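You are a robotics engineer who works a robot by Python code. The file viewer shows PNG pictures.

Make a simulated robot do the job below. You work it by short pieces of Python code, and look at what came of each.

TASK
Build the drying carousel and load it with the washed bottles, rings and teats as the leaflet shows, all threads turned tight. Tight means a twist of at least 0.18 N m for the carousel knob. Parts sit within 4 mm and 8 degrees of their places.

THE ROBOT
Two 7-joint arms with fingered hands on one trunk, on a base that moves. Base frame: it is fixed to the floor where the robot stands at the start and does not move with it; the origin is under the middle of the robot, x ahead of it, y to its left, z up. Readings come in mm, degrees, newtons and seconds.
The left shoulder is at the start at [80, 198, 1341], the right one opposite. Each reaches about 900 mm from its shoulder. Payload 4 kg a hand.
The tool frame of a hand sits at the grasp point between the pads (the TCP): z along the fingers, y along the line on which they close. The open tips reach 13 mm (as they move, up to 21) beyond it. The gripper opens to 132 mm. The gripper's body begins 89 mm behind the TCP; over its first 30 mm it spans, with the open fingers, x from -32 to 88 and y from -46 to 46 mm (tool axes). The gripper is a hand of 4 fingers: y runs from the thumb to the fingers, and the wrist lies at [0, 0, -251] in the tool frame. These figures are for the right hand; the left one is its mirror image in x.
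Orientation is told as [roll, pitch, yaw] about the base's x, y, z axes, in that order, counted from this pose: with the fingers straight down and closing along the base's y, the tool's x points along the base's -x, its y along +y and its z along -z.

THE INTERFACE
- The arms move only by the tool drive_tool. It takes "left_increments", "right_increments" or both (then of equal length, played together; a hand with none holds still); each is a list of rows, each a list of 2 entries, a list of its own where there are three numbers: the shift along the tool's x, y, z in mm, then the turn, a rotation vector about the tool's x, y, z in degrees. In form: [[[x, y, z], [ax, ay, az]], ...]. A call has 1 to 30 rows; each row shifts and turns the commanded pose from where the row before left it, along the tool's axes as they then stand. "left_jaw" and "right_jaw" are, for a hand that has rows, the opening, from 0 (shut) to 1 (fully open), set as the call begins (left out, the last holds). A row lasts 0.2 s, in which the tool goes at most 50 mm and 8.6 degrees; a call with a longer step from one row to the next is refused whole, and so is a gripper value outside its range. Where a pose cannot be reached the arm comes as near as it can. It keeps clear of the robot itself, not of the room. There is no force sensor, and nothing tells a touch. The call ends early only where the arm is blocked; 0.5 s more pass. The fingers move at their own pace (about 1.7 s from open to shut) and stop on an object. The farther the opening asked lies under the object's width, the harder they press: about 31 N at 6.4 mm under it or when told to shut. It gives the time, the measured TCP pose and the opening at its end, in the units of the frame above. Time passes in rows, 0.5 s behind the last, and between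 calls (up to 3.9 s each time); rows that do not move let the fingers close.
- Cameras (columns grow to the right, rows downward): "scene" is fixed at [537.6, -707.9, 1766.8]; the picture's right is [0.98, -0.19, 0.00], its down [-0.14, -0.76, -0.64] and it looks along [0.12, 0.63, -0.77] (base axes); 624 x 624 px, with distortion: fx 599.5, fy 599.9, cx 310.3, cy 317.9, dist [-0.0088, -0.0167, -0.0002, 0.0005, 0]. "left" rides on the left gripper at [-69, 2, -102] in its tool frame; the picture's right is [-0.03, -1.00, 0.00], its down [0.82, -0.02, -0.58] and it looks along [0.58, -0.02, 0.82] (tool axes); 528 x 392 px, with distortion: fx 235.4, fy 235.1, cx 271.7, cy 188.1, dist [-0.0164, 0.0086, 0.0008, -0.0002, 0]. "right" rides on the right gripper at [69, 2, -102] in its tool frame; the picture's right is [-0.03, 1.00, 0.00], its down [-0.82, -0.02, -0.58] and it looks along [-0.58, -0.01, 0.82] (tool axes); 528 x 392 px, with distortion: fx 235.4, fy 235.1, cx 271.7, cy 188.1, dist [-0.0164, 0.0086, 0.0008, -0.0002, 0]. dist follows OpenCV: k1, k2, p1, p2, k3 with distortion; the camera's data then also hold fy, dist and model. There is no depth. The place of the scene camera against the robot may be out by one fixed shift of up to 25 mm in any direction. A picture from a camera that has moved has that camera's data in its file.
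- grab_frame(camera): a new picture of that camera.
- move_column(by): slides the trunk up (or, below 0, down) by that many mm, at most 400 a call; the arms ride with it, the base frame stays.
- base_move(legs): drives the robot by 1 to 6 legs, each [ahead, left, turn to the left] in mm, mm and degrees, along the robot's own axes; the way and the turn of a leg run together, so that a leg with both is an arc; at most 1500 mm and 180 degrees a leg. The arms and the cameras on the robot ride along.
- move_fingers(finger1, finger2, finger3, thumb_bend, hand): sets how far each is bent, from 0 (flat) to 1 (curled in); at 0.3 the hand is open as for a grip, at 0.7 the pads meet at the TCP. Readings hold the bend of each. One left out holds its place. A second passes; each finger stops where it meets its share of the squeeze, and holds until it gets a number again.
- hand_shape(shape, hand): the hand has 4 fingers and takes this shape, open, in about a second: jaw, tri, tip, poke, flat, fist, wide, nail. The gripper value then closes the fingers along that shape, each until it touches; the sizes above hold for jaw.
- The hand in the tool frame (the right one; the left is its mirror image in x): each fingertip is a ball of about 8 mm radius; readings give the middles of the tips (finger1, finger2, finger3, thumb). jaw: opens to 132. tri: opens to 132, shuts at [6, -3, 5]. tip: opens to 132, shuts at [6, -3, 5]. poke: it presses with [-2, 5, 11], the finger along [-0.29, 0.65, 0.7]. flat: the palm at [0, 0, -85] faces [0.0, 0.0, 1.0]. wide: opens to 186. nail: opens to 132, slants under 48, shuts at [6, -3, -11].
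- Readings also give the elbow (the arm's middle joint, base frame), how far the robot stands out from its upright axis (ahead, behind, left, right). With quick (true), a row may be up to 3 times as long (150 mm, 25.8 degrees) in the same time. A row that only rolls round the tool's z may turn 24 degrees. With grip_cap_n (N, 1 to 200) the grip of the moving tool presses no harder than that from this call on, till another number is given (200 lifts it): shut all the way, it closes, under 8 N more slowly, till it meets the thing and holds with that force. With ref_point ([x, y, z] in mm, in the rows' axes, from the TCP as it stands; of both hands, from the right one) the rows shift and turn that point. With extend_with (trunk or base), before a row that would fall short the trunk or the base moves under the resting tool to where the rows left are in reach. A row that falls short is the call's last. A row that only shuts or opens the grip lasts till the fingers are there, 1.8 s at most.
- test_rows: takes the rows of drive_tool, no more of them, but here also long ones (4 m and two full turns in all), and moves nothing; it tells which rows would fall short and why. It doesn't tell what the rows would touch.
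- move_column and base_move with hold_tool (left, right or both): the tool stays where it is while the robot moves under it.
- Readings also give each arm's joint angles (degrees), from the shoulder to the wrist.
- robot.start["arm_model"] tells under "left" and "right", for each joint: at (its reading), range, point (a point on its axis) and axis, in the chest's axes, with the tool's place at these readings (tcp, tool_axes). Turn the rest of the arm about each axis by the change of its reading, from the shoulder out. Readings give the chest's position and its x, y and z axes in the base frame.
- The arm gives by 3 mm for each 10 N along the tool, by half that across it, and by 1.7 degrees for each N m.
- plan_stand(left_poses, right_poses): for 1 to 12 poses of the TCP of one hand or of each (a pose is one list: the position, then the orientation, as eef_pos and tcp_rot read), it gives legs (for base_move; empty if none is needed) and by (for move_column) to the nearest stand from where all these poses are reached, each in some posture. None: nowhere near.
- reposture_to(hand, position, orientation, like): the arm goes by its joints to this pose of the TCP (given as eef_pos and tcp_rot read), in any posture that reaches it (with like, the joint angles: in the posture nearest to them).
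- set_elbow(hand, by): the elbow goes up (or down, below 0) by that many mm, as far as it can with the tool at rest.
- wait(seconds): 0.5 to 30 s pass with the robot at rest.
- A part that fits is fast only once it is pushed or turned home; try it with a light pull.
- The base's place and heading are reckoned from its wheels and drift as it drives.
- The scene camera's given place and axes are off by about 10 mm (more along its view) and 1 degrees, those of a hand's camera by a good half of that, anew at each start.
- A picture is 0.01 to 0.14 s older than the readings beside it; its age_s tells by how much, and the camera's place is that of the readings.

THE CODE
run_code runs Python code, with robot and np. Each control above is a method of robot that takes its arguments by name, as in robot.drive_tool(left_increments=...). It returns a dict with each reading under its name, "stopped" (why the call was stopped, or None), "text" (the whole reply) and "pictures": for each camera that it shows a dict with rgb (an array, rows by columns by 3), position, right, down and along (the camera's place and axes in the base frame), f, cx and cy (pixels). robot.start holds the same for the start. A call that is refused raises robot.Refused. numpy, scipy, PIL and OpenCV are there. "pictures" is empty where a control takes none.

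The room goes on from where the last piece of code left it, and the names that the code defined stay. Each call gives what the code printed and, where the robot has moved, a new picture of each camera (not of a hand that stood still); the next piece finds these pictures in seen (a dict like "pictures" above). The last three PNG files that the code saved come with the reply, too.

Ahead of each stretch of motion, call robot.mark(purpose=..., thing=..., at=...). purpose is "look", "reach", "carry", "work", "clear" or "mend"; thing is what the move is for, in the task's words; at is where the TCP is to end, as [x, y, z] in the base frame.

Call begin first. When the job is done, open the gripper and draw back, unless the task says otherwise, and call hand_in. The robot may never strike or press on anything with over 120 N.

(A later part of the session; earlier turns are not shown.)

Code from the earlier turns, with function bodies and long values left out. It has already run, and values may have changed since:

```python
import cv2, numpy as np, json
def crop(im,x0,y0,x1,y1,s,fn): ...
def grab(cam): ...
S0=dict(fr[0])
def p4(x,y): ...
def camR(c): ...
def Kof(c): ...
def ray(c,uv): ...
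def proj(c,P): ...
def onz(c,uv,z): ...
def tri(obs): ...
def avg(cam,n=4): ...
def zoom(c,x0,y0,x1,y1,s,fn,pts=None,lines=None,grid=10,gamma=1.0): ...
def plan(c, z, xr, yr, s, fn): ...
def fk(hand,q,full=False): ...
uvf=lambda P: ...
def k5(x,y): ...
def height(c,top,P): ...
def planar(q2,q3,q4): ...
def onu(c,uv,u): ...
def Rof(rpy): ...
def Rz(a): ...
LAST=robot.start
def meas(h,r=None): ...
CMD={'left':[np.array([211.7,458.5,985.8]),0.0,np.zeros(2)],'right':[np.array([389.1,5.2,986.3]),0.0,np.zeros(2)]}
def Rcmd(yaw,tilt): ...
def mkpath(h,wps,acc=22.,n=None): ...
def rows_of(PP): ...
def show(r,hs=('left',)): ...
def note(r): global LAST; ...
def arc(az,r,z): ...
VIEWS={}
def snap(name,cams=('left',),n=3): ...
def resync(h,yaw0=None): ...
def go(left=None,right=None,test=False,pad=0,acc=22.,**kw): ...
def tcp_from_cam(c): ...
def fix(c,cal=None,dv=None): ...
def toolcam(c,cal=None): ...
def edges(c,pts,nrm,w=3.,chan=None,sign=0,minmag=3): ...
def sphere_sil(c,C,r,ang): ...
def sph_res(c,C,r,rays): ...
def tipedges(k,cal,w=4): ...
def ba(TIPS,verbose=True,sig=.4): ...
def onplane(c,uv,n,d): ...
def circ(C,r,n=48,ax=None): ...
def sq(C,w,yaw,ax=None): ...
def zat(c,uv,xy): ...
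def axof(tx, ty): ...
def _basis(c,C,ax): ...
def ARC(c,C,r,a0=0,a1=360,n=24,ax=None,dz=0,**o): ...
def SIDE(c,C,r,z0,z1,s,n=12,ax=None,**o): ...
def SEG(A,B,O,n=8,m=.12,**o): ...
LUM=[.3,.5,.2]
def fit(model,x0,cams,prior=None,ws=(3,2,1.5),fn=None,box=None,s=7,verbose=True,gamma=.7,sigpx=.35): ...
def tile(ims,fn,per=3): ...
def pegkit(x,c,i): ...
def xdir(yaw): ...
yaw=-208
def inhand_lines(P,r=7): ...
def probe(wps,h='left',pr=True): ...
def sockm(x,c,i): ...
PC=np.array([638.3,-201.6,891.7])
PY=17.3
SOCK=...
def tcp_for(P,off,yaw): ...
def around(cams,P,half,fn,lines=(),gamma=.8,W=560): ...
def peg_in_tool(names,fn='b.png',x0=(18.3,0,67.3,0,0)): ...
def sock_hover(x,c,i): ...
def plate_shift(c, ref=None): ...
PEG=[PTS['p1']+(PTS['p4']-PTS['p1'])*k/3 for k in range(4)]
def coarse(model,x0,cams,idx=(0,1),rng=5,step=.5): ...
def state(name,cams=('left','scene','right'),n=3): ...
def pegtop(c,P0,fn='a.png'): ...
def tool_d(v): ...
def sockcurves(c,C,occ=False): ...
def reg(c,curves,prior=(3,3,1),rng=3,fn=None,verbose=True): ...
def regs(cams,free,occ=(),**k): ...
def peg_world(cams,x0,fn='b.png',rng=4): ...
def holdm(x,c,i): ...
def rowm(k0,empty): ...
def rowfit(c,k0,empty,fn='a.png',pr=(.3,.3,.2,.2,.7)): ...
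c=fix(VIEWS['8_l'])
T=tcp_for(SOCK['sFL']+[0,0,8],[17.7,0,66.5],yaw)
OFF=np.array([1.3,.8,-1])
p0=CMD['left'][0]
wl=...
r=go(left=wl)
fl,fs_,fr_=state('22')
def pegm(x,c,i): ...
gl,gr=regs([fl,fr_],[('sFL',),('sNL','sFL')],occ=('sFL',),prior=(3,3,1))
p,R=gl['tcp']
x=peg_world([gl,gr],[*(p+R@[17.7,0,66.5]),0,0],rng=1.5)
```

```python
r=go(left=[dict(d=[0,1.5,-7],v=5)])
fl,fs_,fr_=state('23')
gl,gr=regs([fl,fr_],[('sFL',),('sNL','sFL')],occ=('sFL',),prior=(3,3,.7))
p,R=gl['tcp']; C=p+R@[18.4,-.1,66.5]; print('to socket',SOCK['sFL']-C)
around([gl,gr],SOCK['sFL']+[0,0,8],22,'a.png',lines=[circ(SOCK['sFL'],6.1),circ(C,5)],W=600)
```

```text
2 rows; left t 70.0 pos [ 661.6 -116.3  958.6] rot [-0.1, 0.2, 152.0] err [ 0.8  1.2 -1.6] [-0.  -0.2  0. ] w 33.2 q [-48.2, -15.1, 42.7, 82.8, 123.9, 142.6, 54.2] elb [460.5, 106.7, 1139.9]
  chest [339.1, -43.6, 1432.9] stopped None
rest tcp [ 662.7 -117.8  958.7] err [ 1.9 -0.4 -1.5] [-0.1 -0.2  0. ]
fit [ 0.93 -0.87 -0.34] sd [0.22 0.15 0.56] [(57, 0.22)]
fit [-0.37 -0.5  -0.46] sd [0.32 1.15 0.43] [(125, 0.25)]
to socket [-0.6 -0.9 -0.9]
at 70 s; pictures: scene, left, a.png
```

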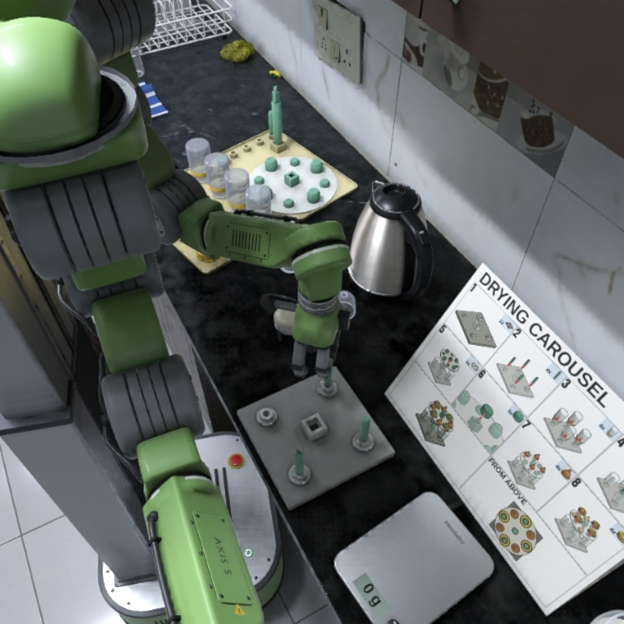

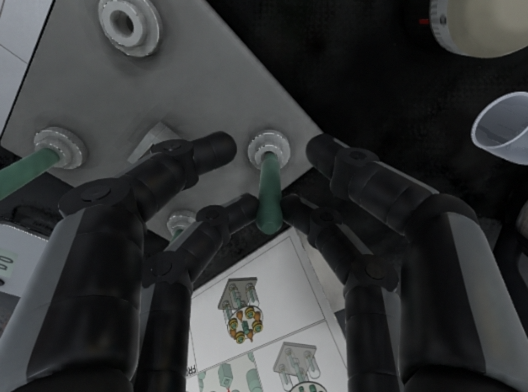

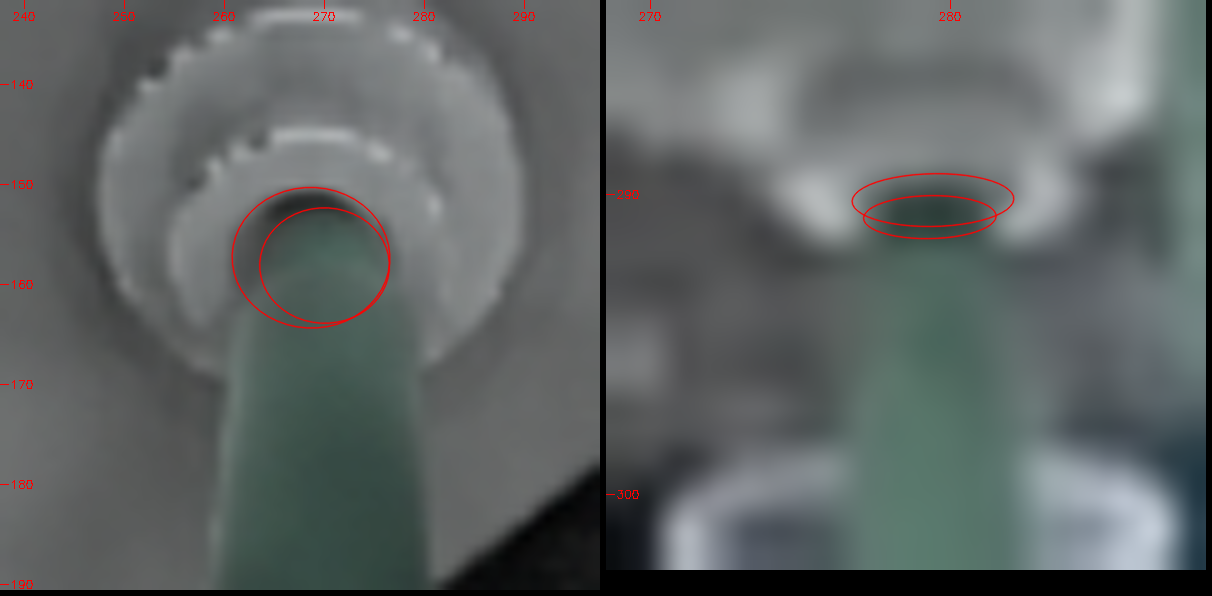

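```python
robot.mark(purpose='work',thing='third peg (push home)',at=[662,-118,943])
r=go(left=[dict(d=[-.25,-.4,0],v=1,r=.1),dict(d=[0,0,-5.5],v=3)])
fl,fs_,fr_=state('24')
if fl['tcp'][0][2]-CMD['left'][0][2]<0.6 and LAST['left_eef_pos'][2]-CMD['left'][0][2]<1:
    r=go(left=[dict(d=[0,0,-14],v=5)]); fl,fs_,fr_=state('25')
around([fl,fr_],SOCK['sFL']+[0,0,8],22,'a.png',W=600)
```

```text
3 rows; left t 70.9 pos [ 663.1 -117.1  953.2] rot [-0.1, 0.1, 152.0] err [ 2.5  0.8 -1.5] [ 0.  -0.1  0. ] w 33.2 q [-48.2, -14.7, 41.5, 83.0, 125.0, 141.3, 55.2] elb [459.5, 107.5, 1138.6]
  chest [339.0, -43.7, 1432.9] stopped None
rest tcp [ 661.8 -118.   954.8] err [ 1.2 -0.1  0.1] [-0.1 -0.1  0. ]
3 rows; left t 71.8 pos [ 661.  -118.3  944.7] rot [-0.1, 0.6, 151.9] err [ 0.4 -0.4  4. ] [-0.2 -0.6 -0.1] w 33.2 q [-48.2, -13.9, 39.0, 83.5, 127.2, 138.1, 57.6] elb [458.1, 108.1, 1135.7]
  chest [335.9, -43.6, 1432.8] stopped None
rest tcp [ 662.  -118.4  943.4] err [ 1.5 -0.5  2.7] [-0.3 -0.5  0. ]
at 72 s; pictures: scene, left, a.png
```

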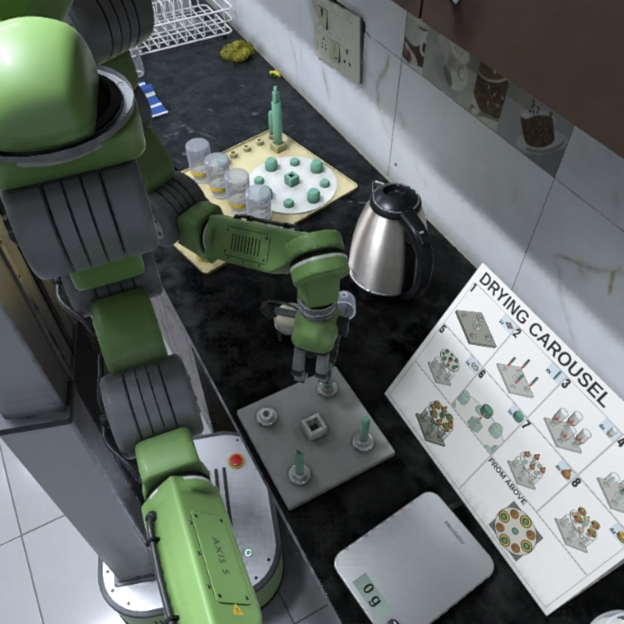

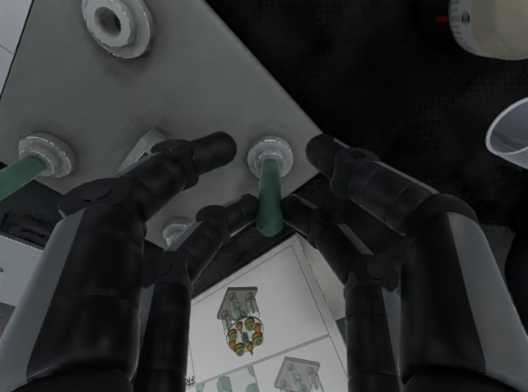

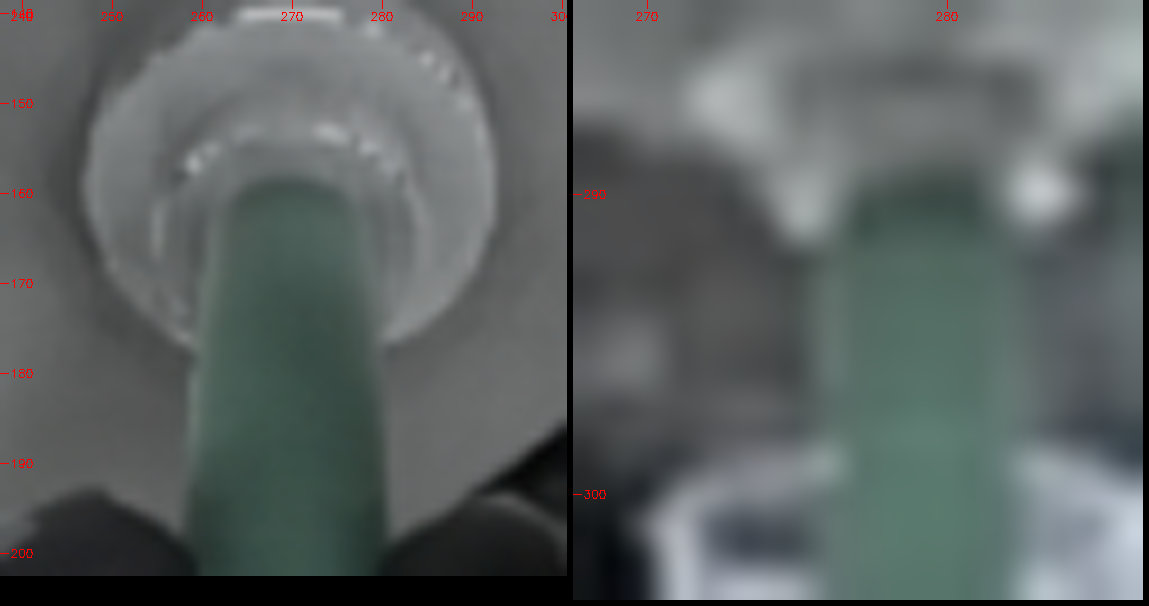

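```python
def wl4(yw,z,tilt=(0,0)):
    R=Rcmd(yw,tilt); T=PEG[3]+[0,0,-17]-R@[18,0,5]
    return T,[dict(d=[0,0,48],r=18,v=25),dict(p=[724,30,988],r=70),dict(p=[724,350,985],r=70,v=36),dict(p=[640,500,982],r=60),dict(p=[610,620,980],r=50,yaw=yw,tilt=tilt),dict(p=[645,700,978],r=35),dict(p=T+[0,0,z+8],r=8),dict(p=T+[0,0,z])]
for yw in (-220,-228):
    for tl_ in (0,3,5):
        t=tl_*np.array([np.sin(np.radians(yw+270)),-np.cos(np.radians(yw+270))])
        T,w=wl4(yw,0,t); print(yw,tl_,T,end=' '); probe(w)
```

```text
-220 0 [691.  688.9 929. ] (array([691., 689., 929.]), array([691., 689., 929.]), 'the arm is stretched; short by 7.0 mm and 0.0 degrees; the last pose is in reach with the trunk moved by -50.0 mm; with extend_with the robot looks fo')
-220 3 [690.8 688.7 929. ] OK
-220 5 [690.7 688.5 929. ] OK
-228 0 [692.8 690.7 929. ] (array([693., 691., 929.]), array([693., 691., 929.]), 'the arm is stretched; short by 14.0 mm and 0.0 degrees; the last pose is in reach with the trunk moved by -50.0 mm; with extend_with the robot looks f')
-228 3 [692.6 690.5 929. ] OK
-228 5 [692.4 690.4 929. ] OK
at 72 s; pictures: scene
```

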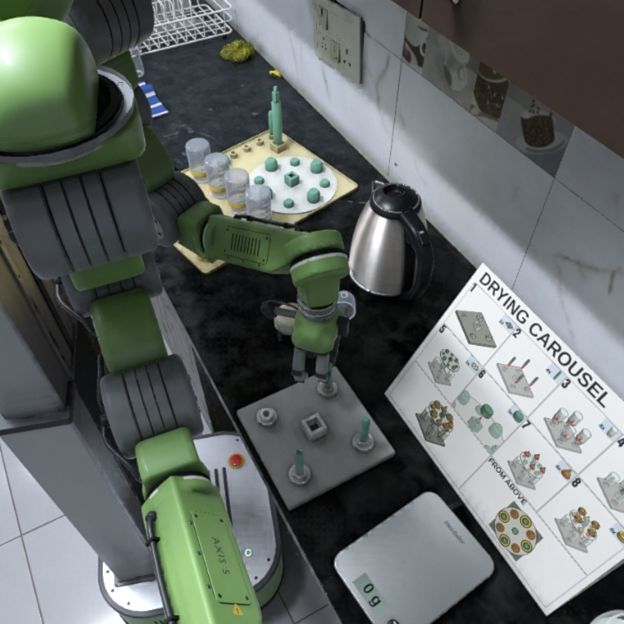

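```python
robot.mark(purpose='clear',thing='third peg',at=[662,-118,990])
r=note(robot.drive_tool(left_increments=[[[0,0,0],[0,0,0]]],left_jaw=0.24))
yaw4=-228; t4=5*np.array([np.sin(np.radians(yaw4+270)),-np.cos(np.radians(yaw4+270))])
T,w=wl4(yaw4,33,t4)
robot.mark(purpose='reach',thing='fourth peg',at=T.round().tolist())
r=go(left=w)
fl,fs_,fr_=state('26')
PEG[3]=np.array([704.8,677.6,941.])
x,t=rowfit(fl,3,(0,1,2))
```

```text
25 rows; left t 78.7 pos [696.2 689.5 962.7] rot [-5.1, -0.1, 132.1] err [ 3.8 -0.9  0.7] [ 0.1 -0.   0.1] w 31.9 q [63.2, 41.7, 20.5, 25.7, 150.9, 100.1, -52.2] elb [542.0, 404.6, 1262.4]
  chest [337.6, -40.2, 1432.8] stopped None
rest tcp [696.9 689.4 963.7] err [ 4.5 -0.9  1.7] [-0.  -0.   0.1]
fit [706.02 675.11 876.41  29.9   42.06   6.41   9.78  66.  ] sd [0.3  0.27 0.83 0.07 0.2  0.05 0.08 0.38] [(141, 0.15)]
top in tool [16.7  4.7 20.9]
at 79 s; pictures: scene, left, a.png
```

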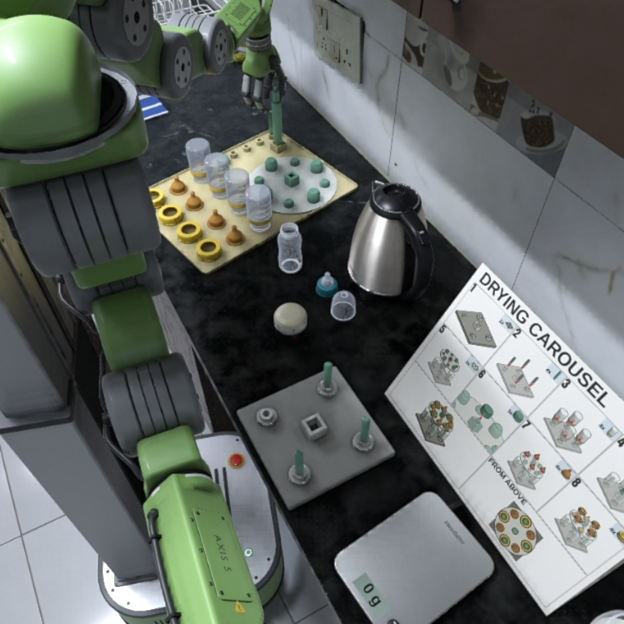

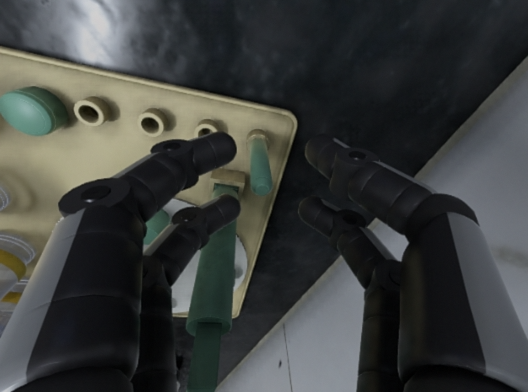

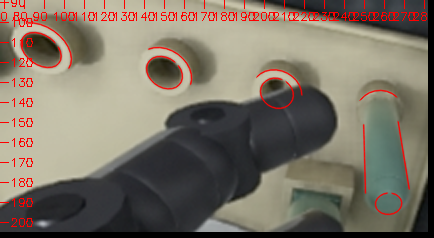

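```python
def shrink(d,k=.8):
    d=np.array(d,float); n=np.linalg.norm(d[:2]); d[:2]*=max(n-k,.25*n)/max(n,1e-9); return d
p,R=fl['tcp']; d=x[:3]+[0,0,x[7]-16.5]-(p+R@[18.4,0,5]); print(d); d=shrink(d)
r=go(left=[dict(d=[d[0],d[1],-12],v=12,r=4),dict(d=[0,0,d[2]+12+1],v=12)])
fl,fs_,fr_=state('27')
x,t=rowfit(fl,3,(1,2)); p,R=fl['tcp']; print('pinch error in tool',R.T@(x[:3]+[0,0,x[7]-17]-(p+R@[18,0,5])))
```

```text
[ -3.6  -1.  -32.8]
3 rows; left t 80.4 pos [691.5 689.6 928.5] rot [-5.1, -0.1, 132.1] err [ 1.9 -0.  -1.7] [ 0.1 -0.   0.1] w 31.9 q [63.6, 44.7, 13.8, 24.1, 154.0, 93.0, -49.6] elb [540.4, 408.7, 1254.0]
  chest [337.7, -39.9, 1432.8] stopped None
rest tcp [690.5 690.1 930.5] err [0.9 0.5 0.3] [0.  0.1 0.1]
fit [703.82 676.84 876.91  30.08  41.98   6.41   9.74  65.78] sd [0.33 0.28 0.71 0.1  0.21 0.07 0.11 0.38] [(79, 0.18)]
top in tool [ 18.8  -2.  -12.1]
pinch error in tool [ 0.8 -0.5 -0.2]
at 80 s; pictures: scene, left, a.png
```

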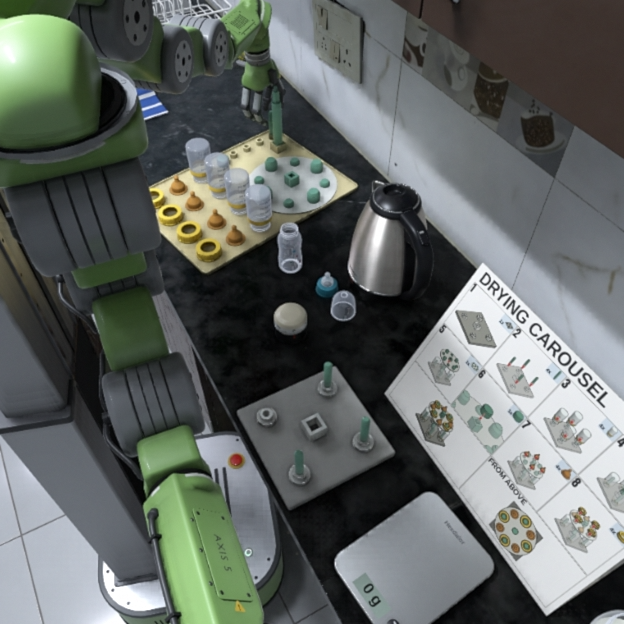

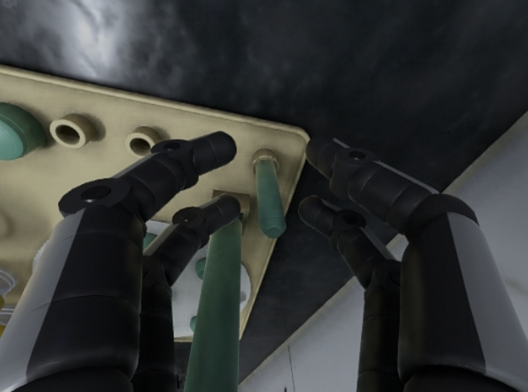

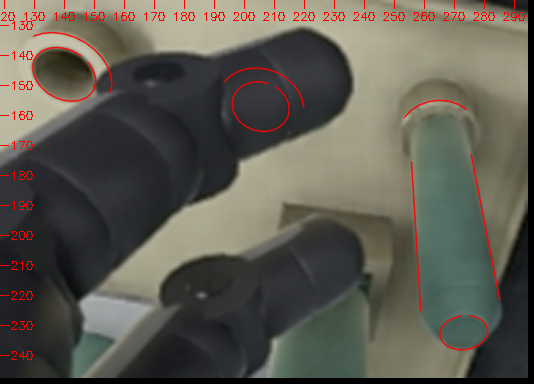

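```python
p,R=fl['tcp']; off4=R.T@(x[:3]+[0,0,x[7]-79.3]-p); print(off4)
r=note(robot.move_fingers(finger2=0.72,finger3=0.72,hand='left')); print(r['left_bend'],r['left_fingertips'])
assert 0.65<r['left_bend'][1]<0.69
T=SOCK['sNL']+[0,0,12]-Rcmd(yaw4,t4)@off4; OFF=np.array([2,.3,-.8])
robot.mark(purpose='carry',thing='fourth peg',at=T.round().tolist())
p0=CMD['left'][0]
wl=[dict(d=[0,0,20],v=9,r=5),dict(p=[p0[0]-3,p0[1]+2,975],r=20),dict(p=[640,690,992],r=35),dict(p=[608,610,997],r=45),dict(p=[645,495,998],r=60),dict(p=[728,370,995],r=70),dict(p=[728,200,994],v=30,r=30),dict(p=[726,50,996],r=70,v=34),dict(p=T-OFF+[0,0,28],r=22),dict(p=T-OFF,v=12)]
r=go(left=wl)
fl,fs_,fr_=state('28')
gl,gr=regs([fl,fr_],[('sNL',),('sNL',)],occ=('sNL',),prior=(3,3,1))
p,R=gl['tcp']; x=peg_world([gl,gr],[*(p+R@off4),0,0],rng=3)
print('bottom in tool',R.T@(x[:3]-p),'to socket',SOCK['sNL']-x[:3])
around([gl,gr],SOCK['sNL']+[0,0,8],22,'a.png',lines=[circ(SOCK['sNL'],6.1),circ(x[:3],5)],W=700)
```

```text
[18.9  4.8 66.9]
[0.6, 0.67, 0.67, 0.6] [[-18.2, 24.3, 5.4], [18.4, 12.2, 5.9], [17.8, -14.0, 6.5], [-17.8, -24.1, 5.1]]
30 rows; left t 88.4 pos [ 549.  -147.8  969. ] rot [-5.2, -0.1, 132.1] err [ 1.2  1.3 -2.6] [ 0.2 -0.1  0.1] w 33.1 q [-70.1, -25.6, 53.5, 82.0, 116.4, 146.0, 51.8] elb [430.7, 120.1, 1149.8]
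  chest [337.5, -44.2, 1433.0] stopped None
rest tcp [ 547.7 -146.9  970. ] err [-0.1  2.2 -1.6] [0.  0.  0.1]
fit [-0.21 -0.45  0.38] sd [0.24 0.22 0.69] [(55, 0.23)]
fit [-1.69 -2.88 -0.62] sd [0.37 1.9  0.71] [(60, 0.18)]
fit [ 562.35 -159.58  900.89   -1.62   -0.63] sd [0.47 0.56 0.69 0.67 0.72] [(24, 0.18), (15, 0.38)]
bottom in tool [19.5  4.1 68.6] to socket [ 0.8 -2.6 -9.2]
at 88 s; pictures: scene, left, b.png, a.png
```

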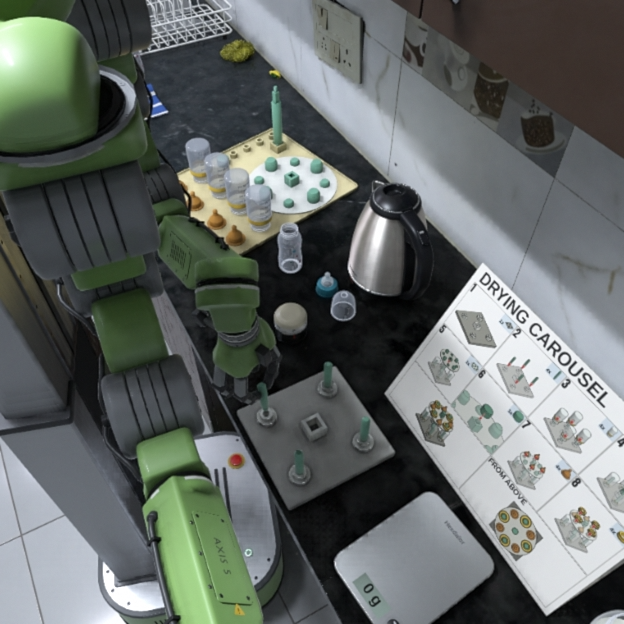

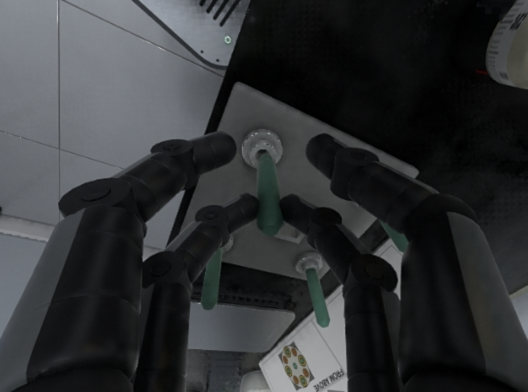

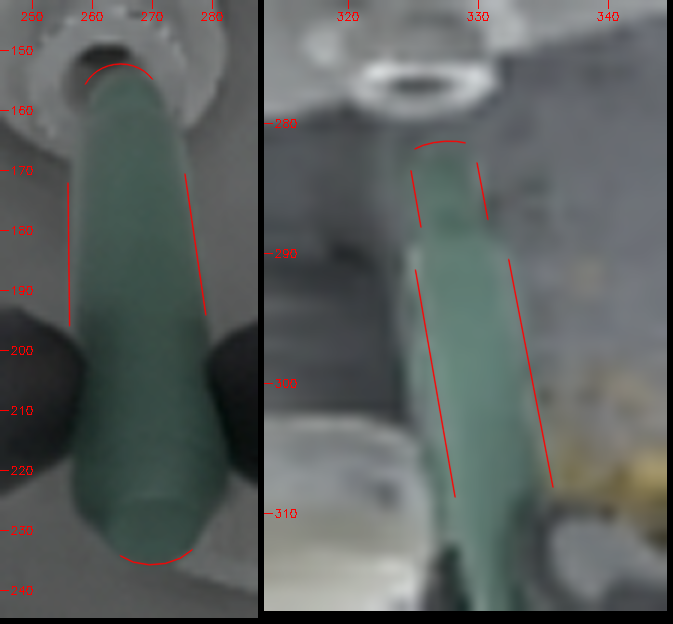

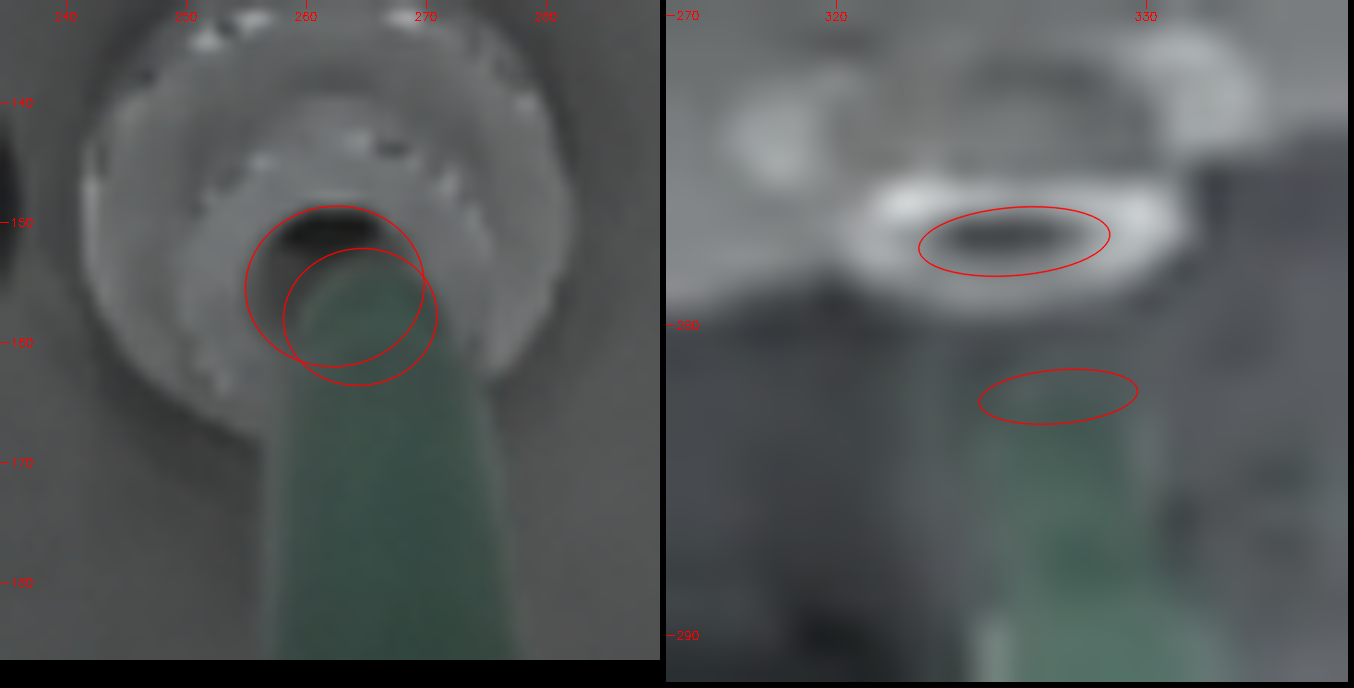

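```python
d=shrink([.8,-2.7,-6.5],.6)
r=go(left=[dict(d=d,v=5)])
fl,fs_,fr_=state('29')
gl,gr=regs([fl,fr_],[('sNL',),('sNL',)],occ=('sNL',),prior=(3,3,.7))
p,R=gl['tcp']; C=p+R@[19.2,4.1,67.8]; print('to socket',SOCK['sNL']-C)
around([gl,gr],SOCK['sNL']+[0,0,8],22,'a.png',lines=[circ(SOCK['sNL'],6.1),circ(C,5)],W=600)
```

```text
2 rows; left t 89.2 pos [ 549.2 -149.7  962.6] rot [-5.2, -0.2, 132.1] err [ 0.8  1.5 -2.5] [ 0.3 -0.   0.1] w 33.1 q [-70.0, -24.3, 51.6, 81.8, 117.7, 144.5, 53.1] elb [430.1, 117.3, 1147.1]
  chest [337.6, -44.4, 1433.0] stopped None
rest tcp [ 549.8 -148.7  963.7] err [ 1.4  2.5 -1.4] [ 0.1  0.  -0. ]
fit [0.75 0.   0.51] sd [0.22 0.2  0.57] [(56, 0.36)]
fit [-1.92 -3.28 -0.31] sd [0.33 1.58 0.58] [(60, 0.2)]
to socket [-0.  -0.5 -3.6]
at 89 s; pictures: scene, left, a.png
```

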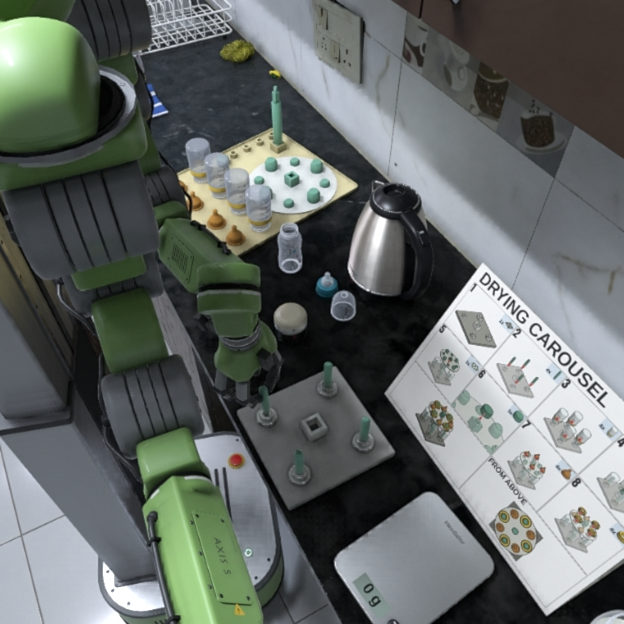

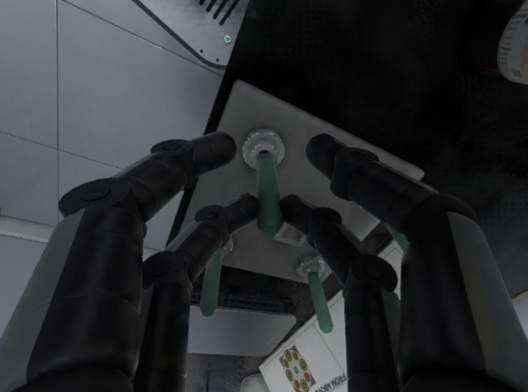

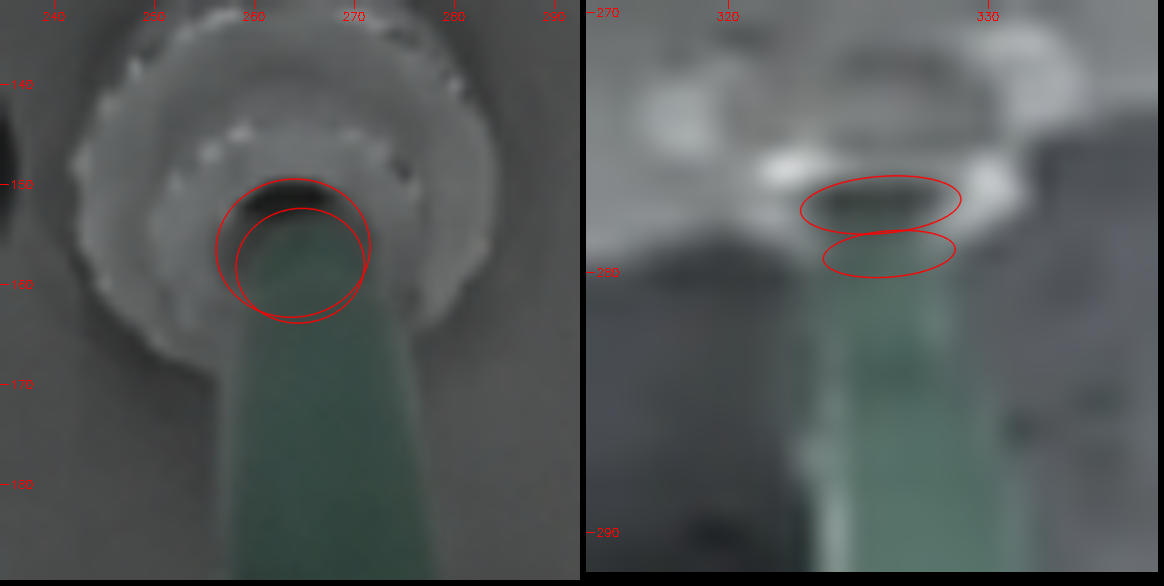

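```python
robot.mark(purpose='work',thing='fourth peg (push home)',at=[549,-149,945])
r=go(left=[dict(d=[0,-.3,-7],v=4,r=1),dict(d=[0,0,-15.5],v=5)])
fl,fs_,fr_=state('30')
around([fl,fs_,fr_],SOCK['sNL']+[0,0,8],22,'a.png',W=500)
# bottles in the early views
f4,f5=fix(VIEWS['4_l']),fix(VIEWS['5_l']); fs=fix(S0)
BOT=[onz(fs,k5(*p),862) for p in ((385,535),(477,610),(573,690),(677,775))]; print(BOT)
def botm(x,c,i):
    C=x[:3]; return [SIDE(c,C,x[3],-50,-8,s,12,mag=4) for s in (1,-1)]+[ARC(c,C,x[3]-1,110,250,16,dz=-2,mag=4)]
L=[circ([*b[:2],z],r_) for b in BOT for z,r_ in ((861,20),(880,26),(950,26))]
tile([zoom(f4,0,55,340,215,4,None,lines=[proj(f4,l) for l in L]),zoom(fs,180,130,280,240,6,None,lines=[proj(fs,l) for l in L])],'b.png',per=1)
```

```text
5 rows; left t 90.7 pos [ 548.5 -150.6  944.1] rot [-5.1, 0.3, 132.2] err [0.1 0.9 1.5] [-0.2 -0.3  0.2] w 33.1 q [-70.3, -22.2, 46.5, 82.8, 121.3, 139.5, 57.3] elb [430.8, 120.9, 1141.0]
  chest [337.3, -41.1, 1433.6] stopped None
rest tcp [ 549.  -150.9  942.7] err [0.6 0.6 0.1] [-0.2 -0.3  0.1]
[array([508.7, 548.9, 862. ]), array([547.4, 481.7, 862. ]), array([585.6, 414. , 862. ]), array([624.9, 345.6, 862. ])]
at 91 s; pictures: scene, left, a.png, b.png
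```

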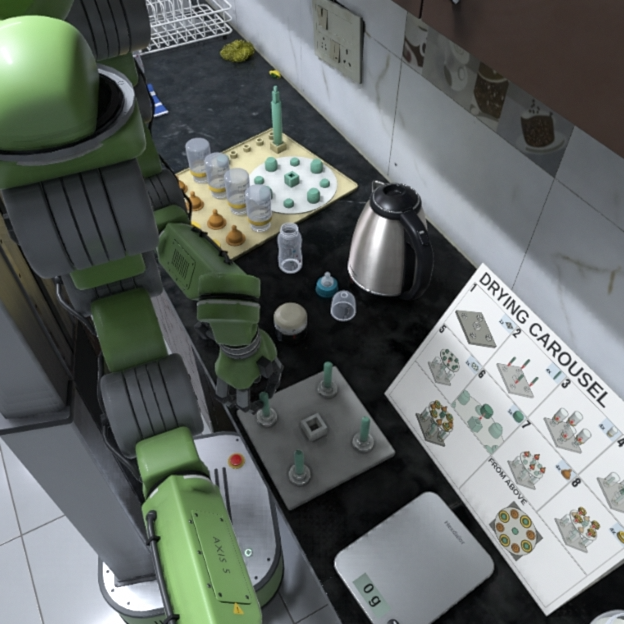

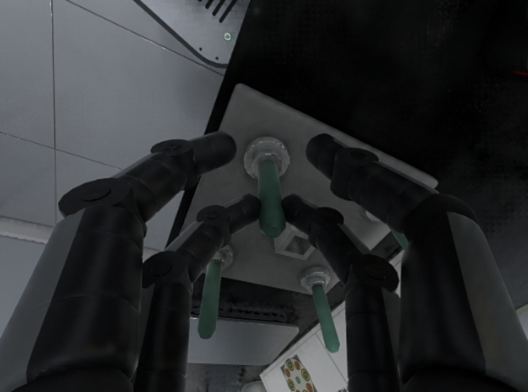

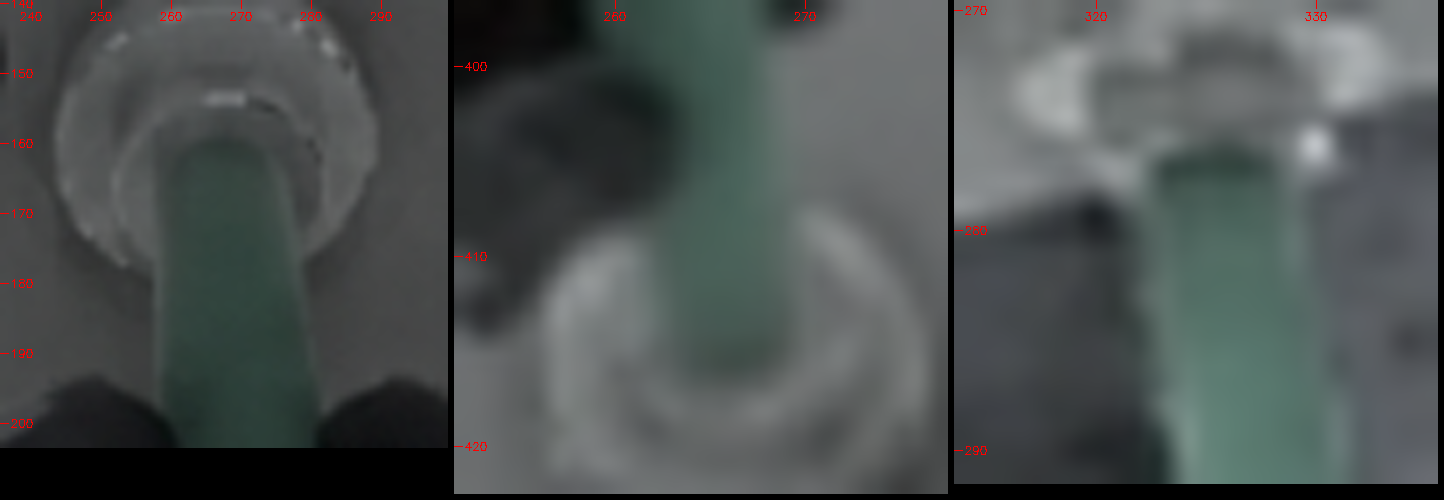

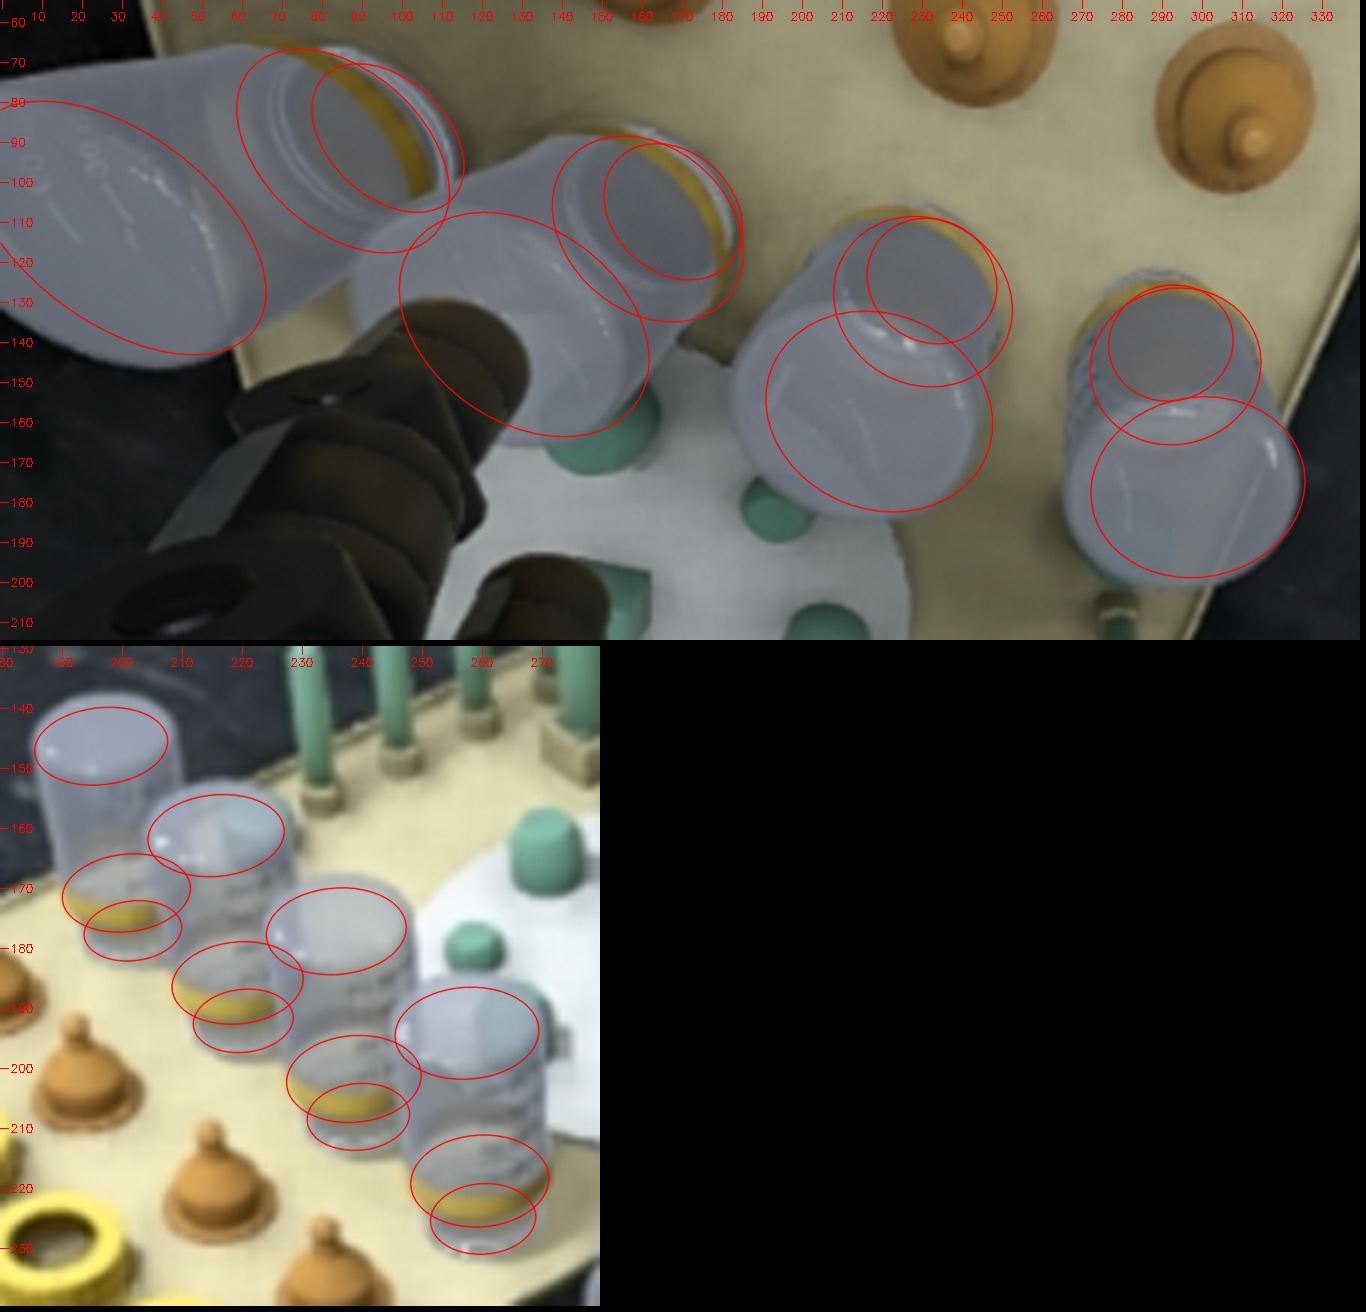

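```python
r=go(left=[dict(d=[0,0,-2],v=3)])
robot.mark(purpose='clear',thing='fourth peg',at=[600,-60,1005])
r=note(robot.drive_tool(left_increments=[[[0,0,0],[0,0,0]]],left_jaw=0.26))
r=go(left=[dict(d=[0,0,50],r=18,v=25),dict(p=[660,-40,1005],yaw=-240,tilt=[0,0])],left_jaw=0.57)
state('31')
def botm(x,c,i):
    C=x[:3]; return [SIDE(c,C,x[3],-55,-10,s,12,mag=4) for s in (1,-1)]+[ARC(c,C,x[3]-x[4],115,245,18,mag=4)]
c4=[f4,fs]
xb=[]
for k,cs in ((0,[f4,f5,fs]),(1,[f4,fs]),(2,[f4,fs]),(3,[f4,fs])):
    xb.append(fit(botm,coarse(botm,[*BOT[k][:2],956,28.5,1],cs,rng=5,step=1),cs,prior=[3,3,3,.5,.5],ws=(2.5,1.5),fn='b.png' if k==0 else None))
robot.mark(purpose='reach',thing='first bottle',at=[624,342,927])
r=note(robot.base_move(legs=[[-95,0,0]],hold_tool='right')); print(r['text'])
CMD['left'][0]=CMD['left'][0]+[-95,0,0]; show(r,('left','right'))
fl,fs_,fr_=state('32')
```

```text
1 rows; left t 91.2 pos [ 549.8 -150.   943.3] rot [-5.1, 0.4, 132.2] err [1.4 1.5 2.7] [-0.2 -0.3  0.2] w 33.1 q [-70.2, -22.2, 46.2, 82.9, 121.6, 139.1, 57.5] elb [427.2, 119.9, 1137.0]
  chest [337.0, -41.1, 1433.6] stopped None
7 rows; left t 94.6 pos [ 661.2  -39.7 1002.9] rot [0.0, -0.1, 120.0] err [ 1.2  0.3 -2.1] [ 0.1  0.1 -0. ] w 75.4 q [-38.5, -37.1, 67.6, 81.6, 120.8, 146.8, 9.3] elb [429.0, 145.8, 1174.0]
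  chest [338.1, -42.9, 1432.7] stopped None
rest tcp [ 660.5  -39.4 1001.3] err [ 0.5  0.6 -3.7] [-0.   0.1 -0. ]
fit [509.99 543.24 959.53  27.67   1.26] sd [0.1  0.1  0.46 0.08 0.32] [(35, 0.22), (39, 0.37), (39, 0.18)]
fit [547.85 476.2  959.56  27.43   1.33] sd [0.19 0.14 0.51 0.11 0.36] [(39, 0.53), (36, 0.15)]
fit [586.32 409.87 958.65  27.75   0.96] sd [0.2  0.13 0.53 0.12 0.39] [(34, 0.35), (38, 0.13)]
fit [624.71 343.02 958.8   27.76   0.93] sd [0.22 0.17 0.47 0.12 0.42] [(29, 0.23), (40, 0.26)]
time: 97.0
left_eef_pos: [567.0, -39.2, 1004.1]
left_tcp_rot: [-0.2, 0.0, 119.9]
left_grip_width: 75.4
left_shape: jaw
left_bend: [0.47, 0.47, 0.47, 0.47]
left_fingertips: [[-18.1, 44.9, 5.2], [17.8, 45.0, 6.8], [17.8, -46.0, 5.2], [-18.1, -46.4, 5.1]]
left_joint angles: [-38.6, -37.1, 67.5, 81.7, 120.7, 146.7, 9.4]
left_elbow: [335.9, 147.9, 1172.2]
right_eef_pos: [517.5, -561.3, 978.4]
right_tcp_rot: [-0.1, -13.9, 68.8]
right_grip_width: 131.7
right_shape: jaw
right_bend: [0.3, 0.3, 0.3, 0.3]
right_fingertips: [[18.0, 73.8, 5.2], [-18.2, 74.0, 3.6], [-17.5, -74.7, 5.4], [18.0, -74.3, 5.1]]
right_joint angles: [65.6, -17.0, 70.1, 47.8, 134.5, 142.8, -97.6]
right_elbow: [366.8, -336.7, 1202.8]
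trunk travel left (down, up): [-843.0, -3.0]
robot x, y, heading: [243.9, -41.3, 0.4]
stands out: [400.0, 275.0, 342.0, 637.0]
chest position: [244.0, -44.0, 1433.2]
chest axes: [[1.0, 0.0013, 0.0002], [-0.0013, 1.0, 0.0011], [-0.0002, -0.0011, 1.0]]
left t 97.0 pos [ 567.   -39.2 1004.1] rot [-0.2, 0.0, 119.9] err [ 2.   0.8 -0.9] [ 0.1 -0.2 -0.1] w 75.4 q [-38.6, -37.1, 67.5, 81.7, 120.7, 146.7, 9.4] elb [335.9, 147.9, 1172.2]
right t 97.0 pos [ 517.5 -561.3  978.4] rot [-0.1, -13.9, 68.8] err [ 2.5 -1.3  3.4] [-0.   0.1 -0.2] w 131.7 q [65.6, -17.0, 70.1, 47.8, 134.5, 142.8, -97.6] elb [366.8, -336.7, 1202.8]
  chest [244.0, -44.0, 1433.2] stopped None
rest tcp [ 566.8  -38.7 1002.8] err [ 1.8  1.3 -2.2] [ 0.  -0.1  0. ]
at 97 s; pictures: scene, left, b.png
```

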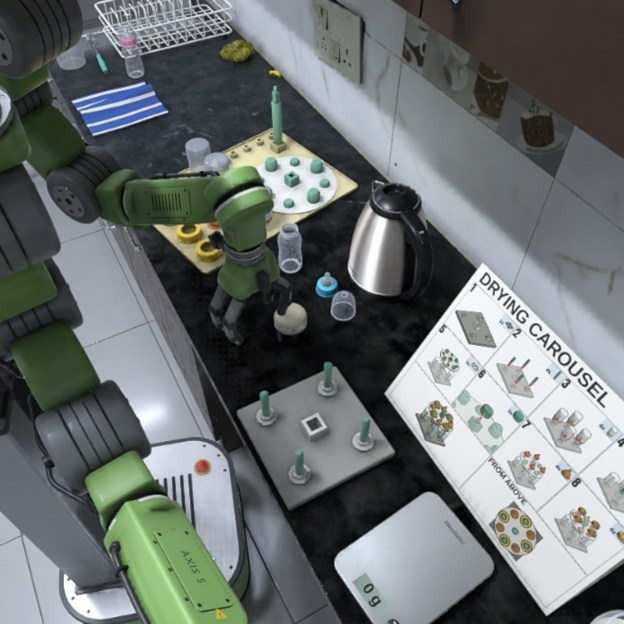

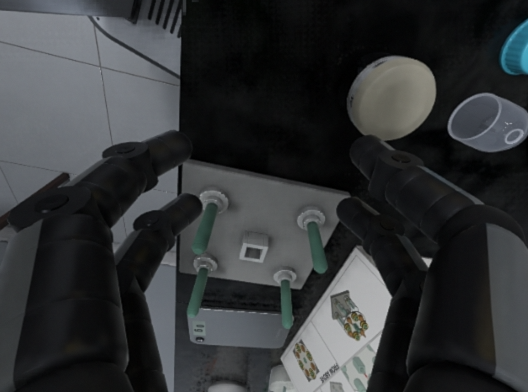

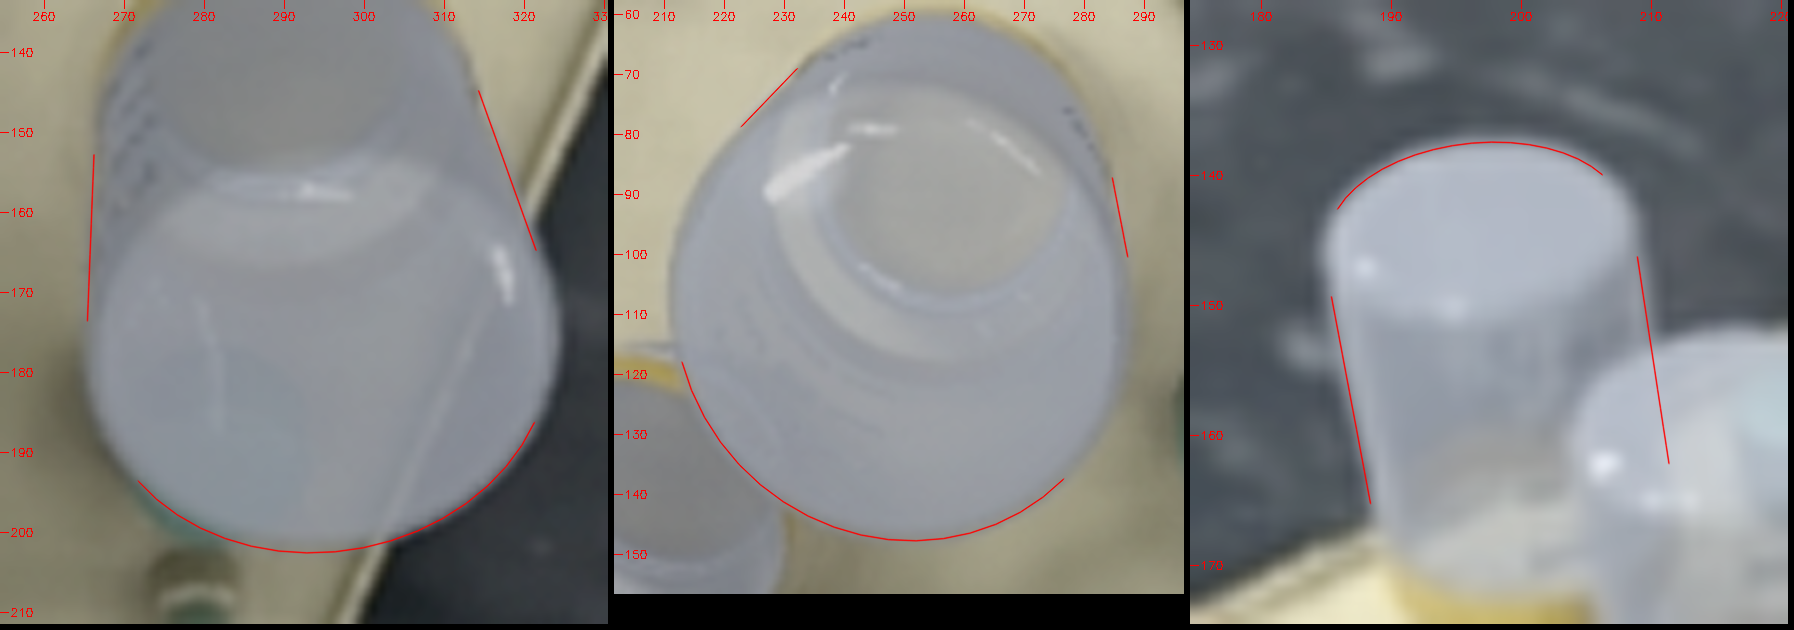

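```python
def sqcurves(c,C,d=0,inner=True):
    out=[]
    for w,sg in ((31.,-1),(20.,1))[:2 if inner else 1]:
        q=sq(C,w,PY+d)
        for a,b in zip(q[:-1],q[1:]):
            o=(a+b)/2-C; out.append(SEG(a,b,o/np.linalg.norm(o),7,.15,chan=LUM,sign=sg,mag=4))
    return out
SQ=np.array([PC[0],PC[1],898.])
def pegcurves(c,S):
    return [SIDE(c,S,6.9,8,56,s,8,mag=6) for s in (1,-1)]+[ARC(c,S,4.,120,240,4,dz=65.5,mag=6)]
def platecurves(socks,pegs=(),square=True):
    return lambda c,d:sum([sockcurves(c,SOCK[s]+d,True)[1:] for s in socks],[])+sum([pegcurves(c,SOCK[s]+d) for s in pegs],[])+(sqcurves(c,SQ+d) if square else [])
reg(fl,platecurves(SOCK,SOCK),prior=(4,4,1),rng=4,fn='a.png')
reg(fix(VIEWS['31_l']),platecurves(['sNL'],['sNL']),prior=(4,4,1),rng=4,fn='b.png')
BOT=[np.array(b) for b in ([510,543.2,960.5],[548.1,476.4,960.5],[586.3,409.8,960.5],[624.6,343,960.5])]
yaw=-240
r=go(left=[dict(p=[625,150,1008],r=90),dict(p=[*BOT[3][:2],985])])
fl,fs_,fr_=state('33')
```

```text
fit [ 1.14  0.35 -1.78] sd [0.09 0.15 0.16] [(320, 0.26)]
fit [ 0.32  1.34 -0.56] sd [0.13 0.48 0.43] [(31, 0.19)]
time: 99.5
left_eef_pos: [626.9, 199.9, 1003.1]
left_tcp_rot: [0.5, 0.6, 120.0]
left_grip_width: 75.5
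left_shape: jaw
left_bend: [0.47, 0.47, 0.47, 0.47]
left_fingertips: [[-18.1, 44.9, 5.2], [17.8, 45.0, 6.8], [17.8, -46.0, 5.2], [-18.1, -46.4, 5.1]]
left_joint angles: [9.4, -40.9, 72.9, 79.8, 121.9, 146.4, -38.1]
left_elbow: [333.3, 156.8, 1174.5]
right_eef_pos: [518.0, -560.7, 979.1]
right_tcp_rot: [0.0, -13.9, 68.9]
right_grip_width: 131.7
right_shape: jaw
right_bend: [0.3, 0.3, 0.3, 0.3]
right_fingertips: [[18.0, 73.8, 5.2], [-18.2, 74.0, 3.6], [-17.5, -74.7, 5.4], [18.0, -74.3, 5.1]]
right_joint angles: [65.6, -18.2, 74.1, 45.0, 134.5, 142.8, -97.6]
right_elbow: [370.9, -338.4, 1199.1]
left joints allow a turn about the tool's z of: [0.0, -220.0]
trunk travel left (down, up): [-834.0, 6.0]
robot x, y, heading: [244.2, -41.4, 0.4]
stands out: [459.0, 275.0, 331.0, 636.0]
chest position: [245.2, -43.5, 1423.7]
chest axes: [[1.0, 0.0013, -0.0008], [-0.0013, 1.0, 0.0011], [0.0008, -0.0011, 1.0]]
stopped in row 9 (right hand): the arm was blocked; the commanded pose is now the measured one
11 rows; left t 99.5 pos [ 626.9  199.9 1003.1] rot [0.5, 0.6, 120.0] err [   2.3 -143.1   18.1] [-0.8  0.1 -0. ] w 75.5 q [9.4, -40.9, 72.9, 79.8, 121.9, 146.4, -38.1] elb [333.3, 156.8, 1174.5]
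  chest [245.2, -43.5, 1423.7] stopped stopped in row 9 (right hand): the arm was blocked; the commanded pose is now the measured one
Traceback (most recent call last):
  File "code64", line 17, in <module>
    r=go(left=[dict(p=[625,150,1008],r=90),dict(p=[*BOT[3][:2],985])])
  File "code16", line 20, in go
    raise RuntimeError('stopped')
RuntimeError: stopped
at 99 s; pictures: scene, left, a.png, b.png
```

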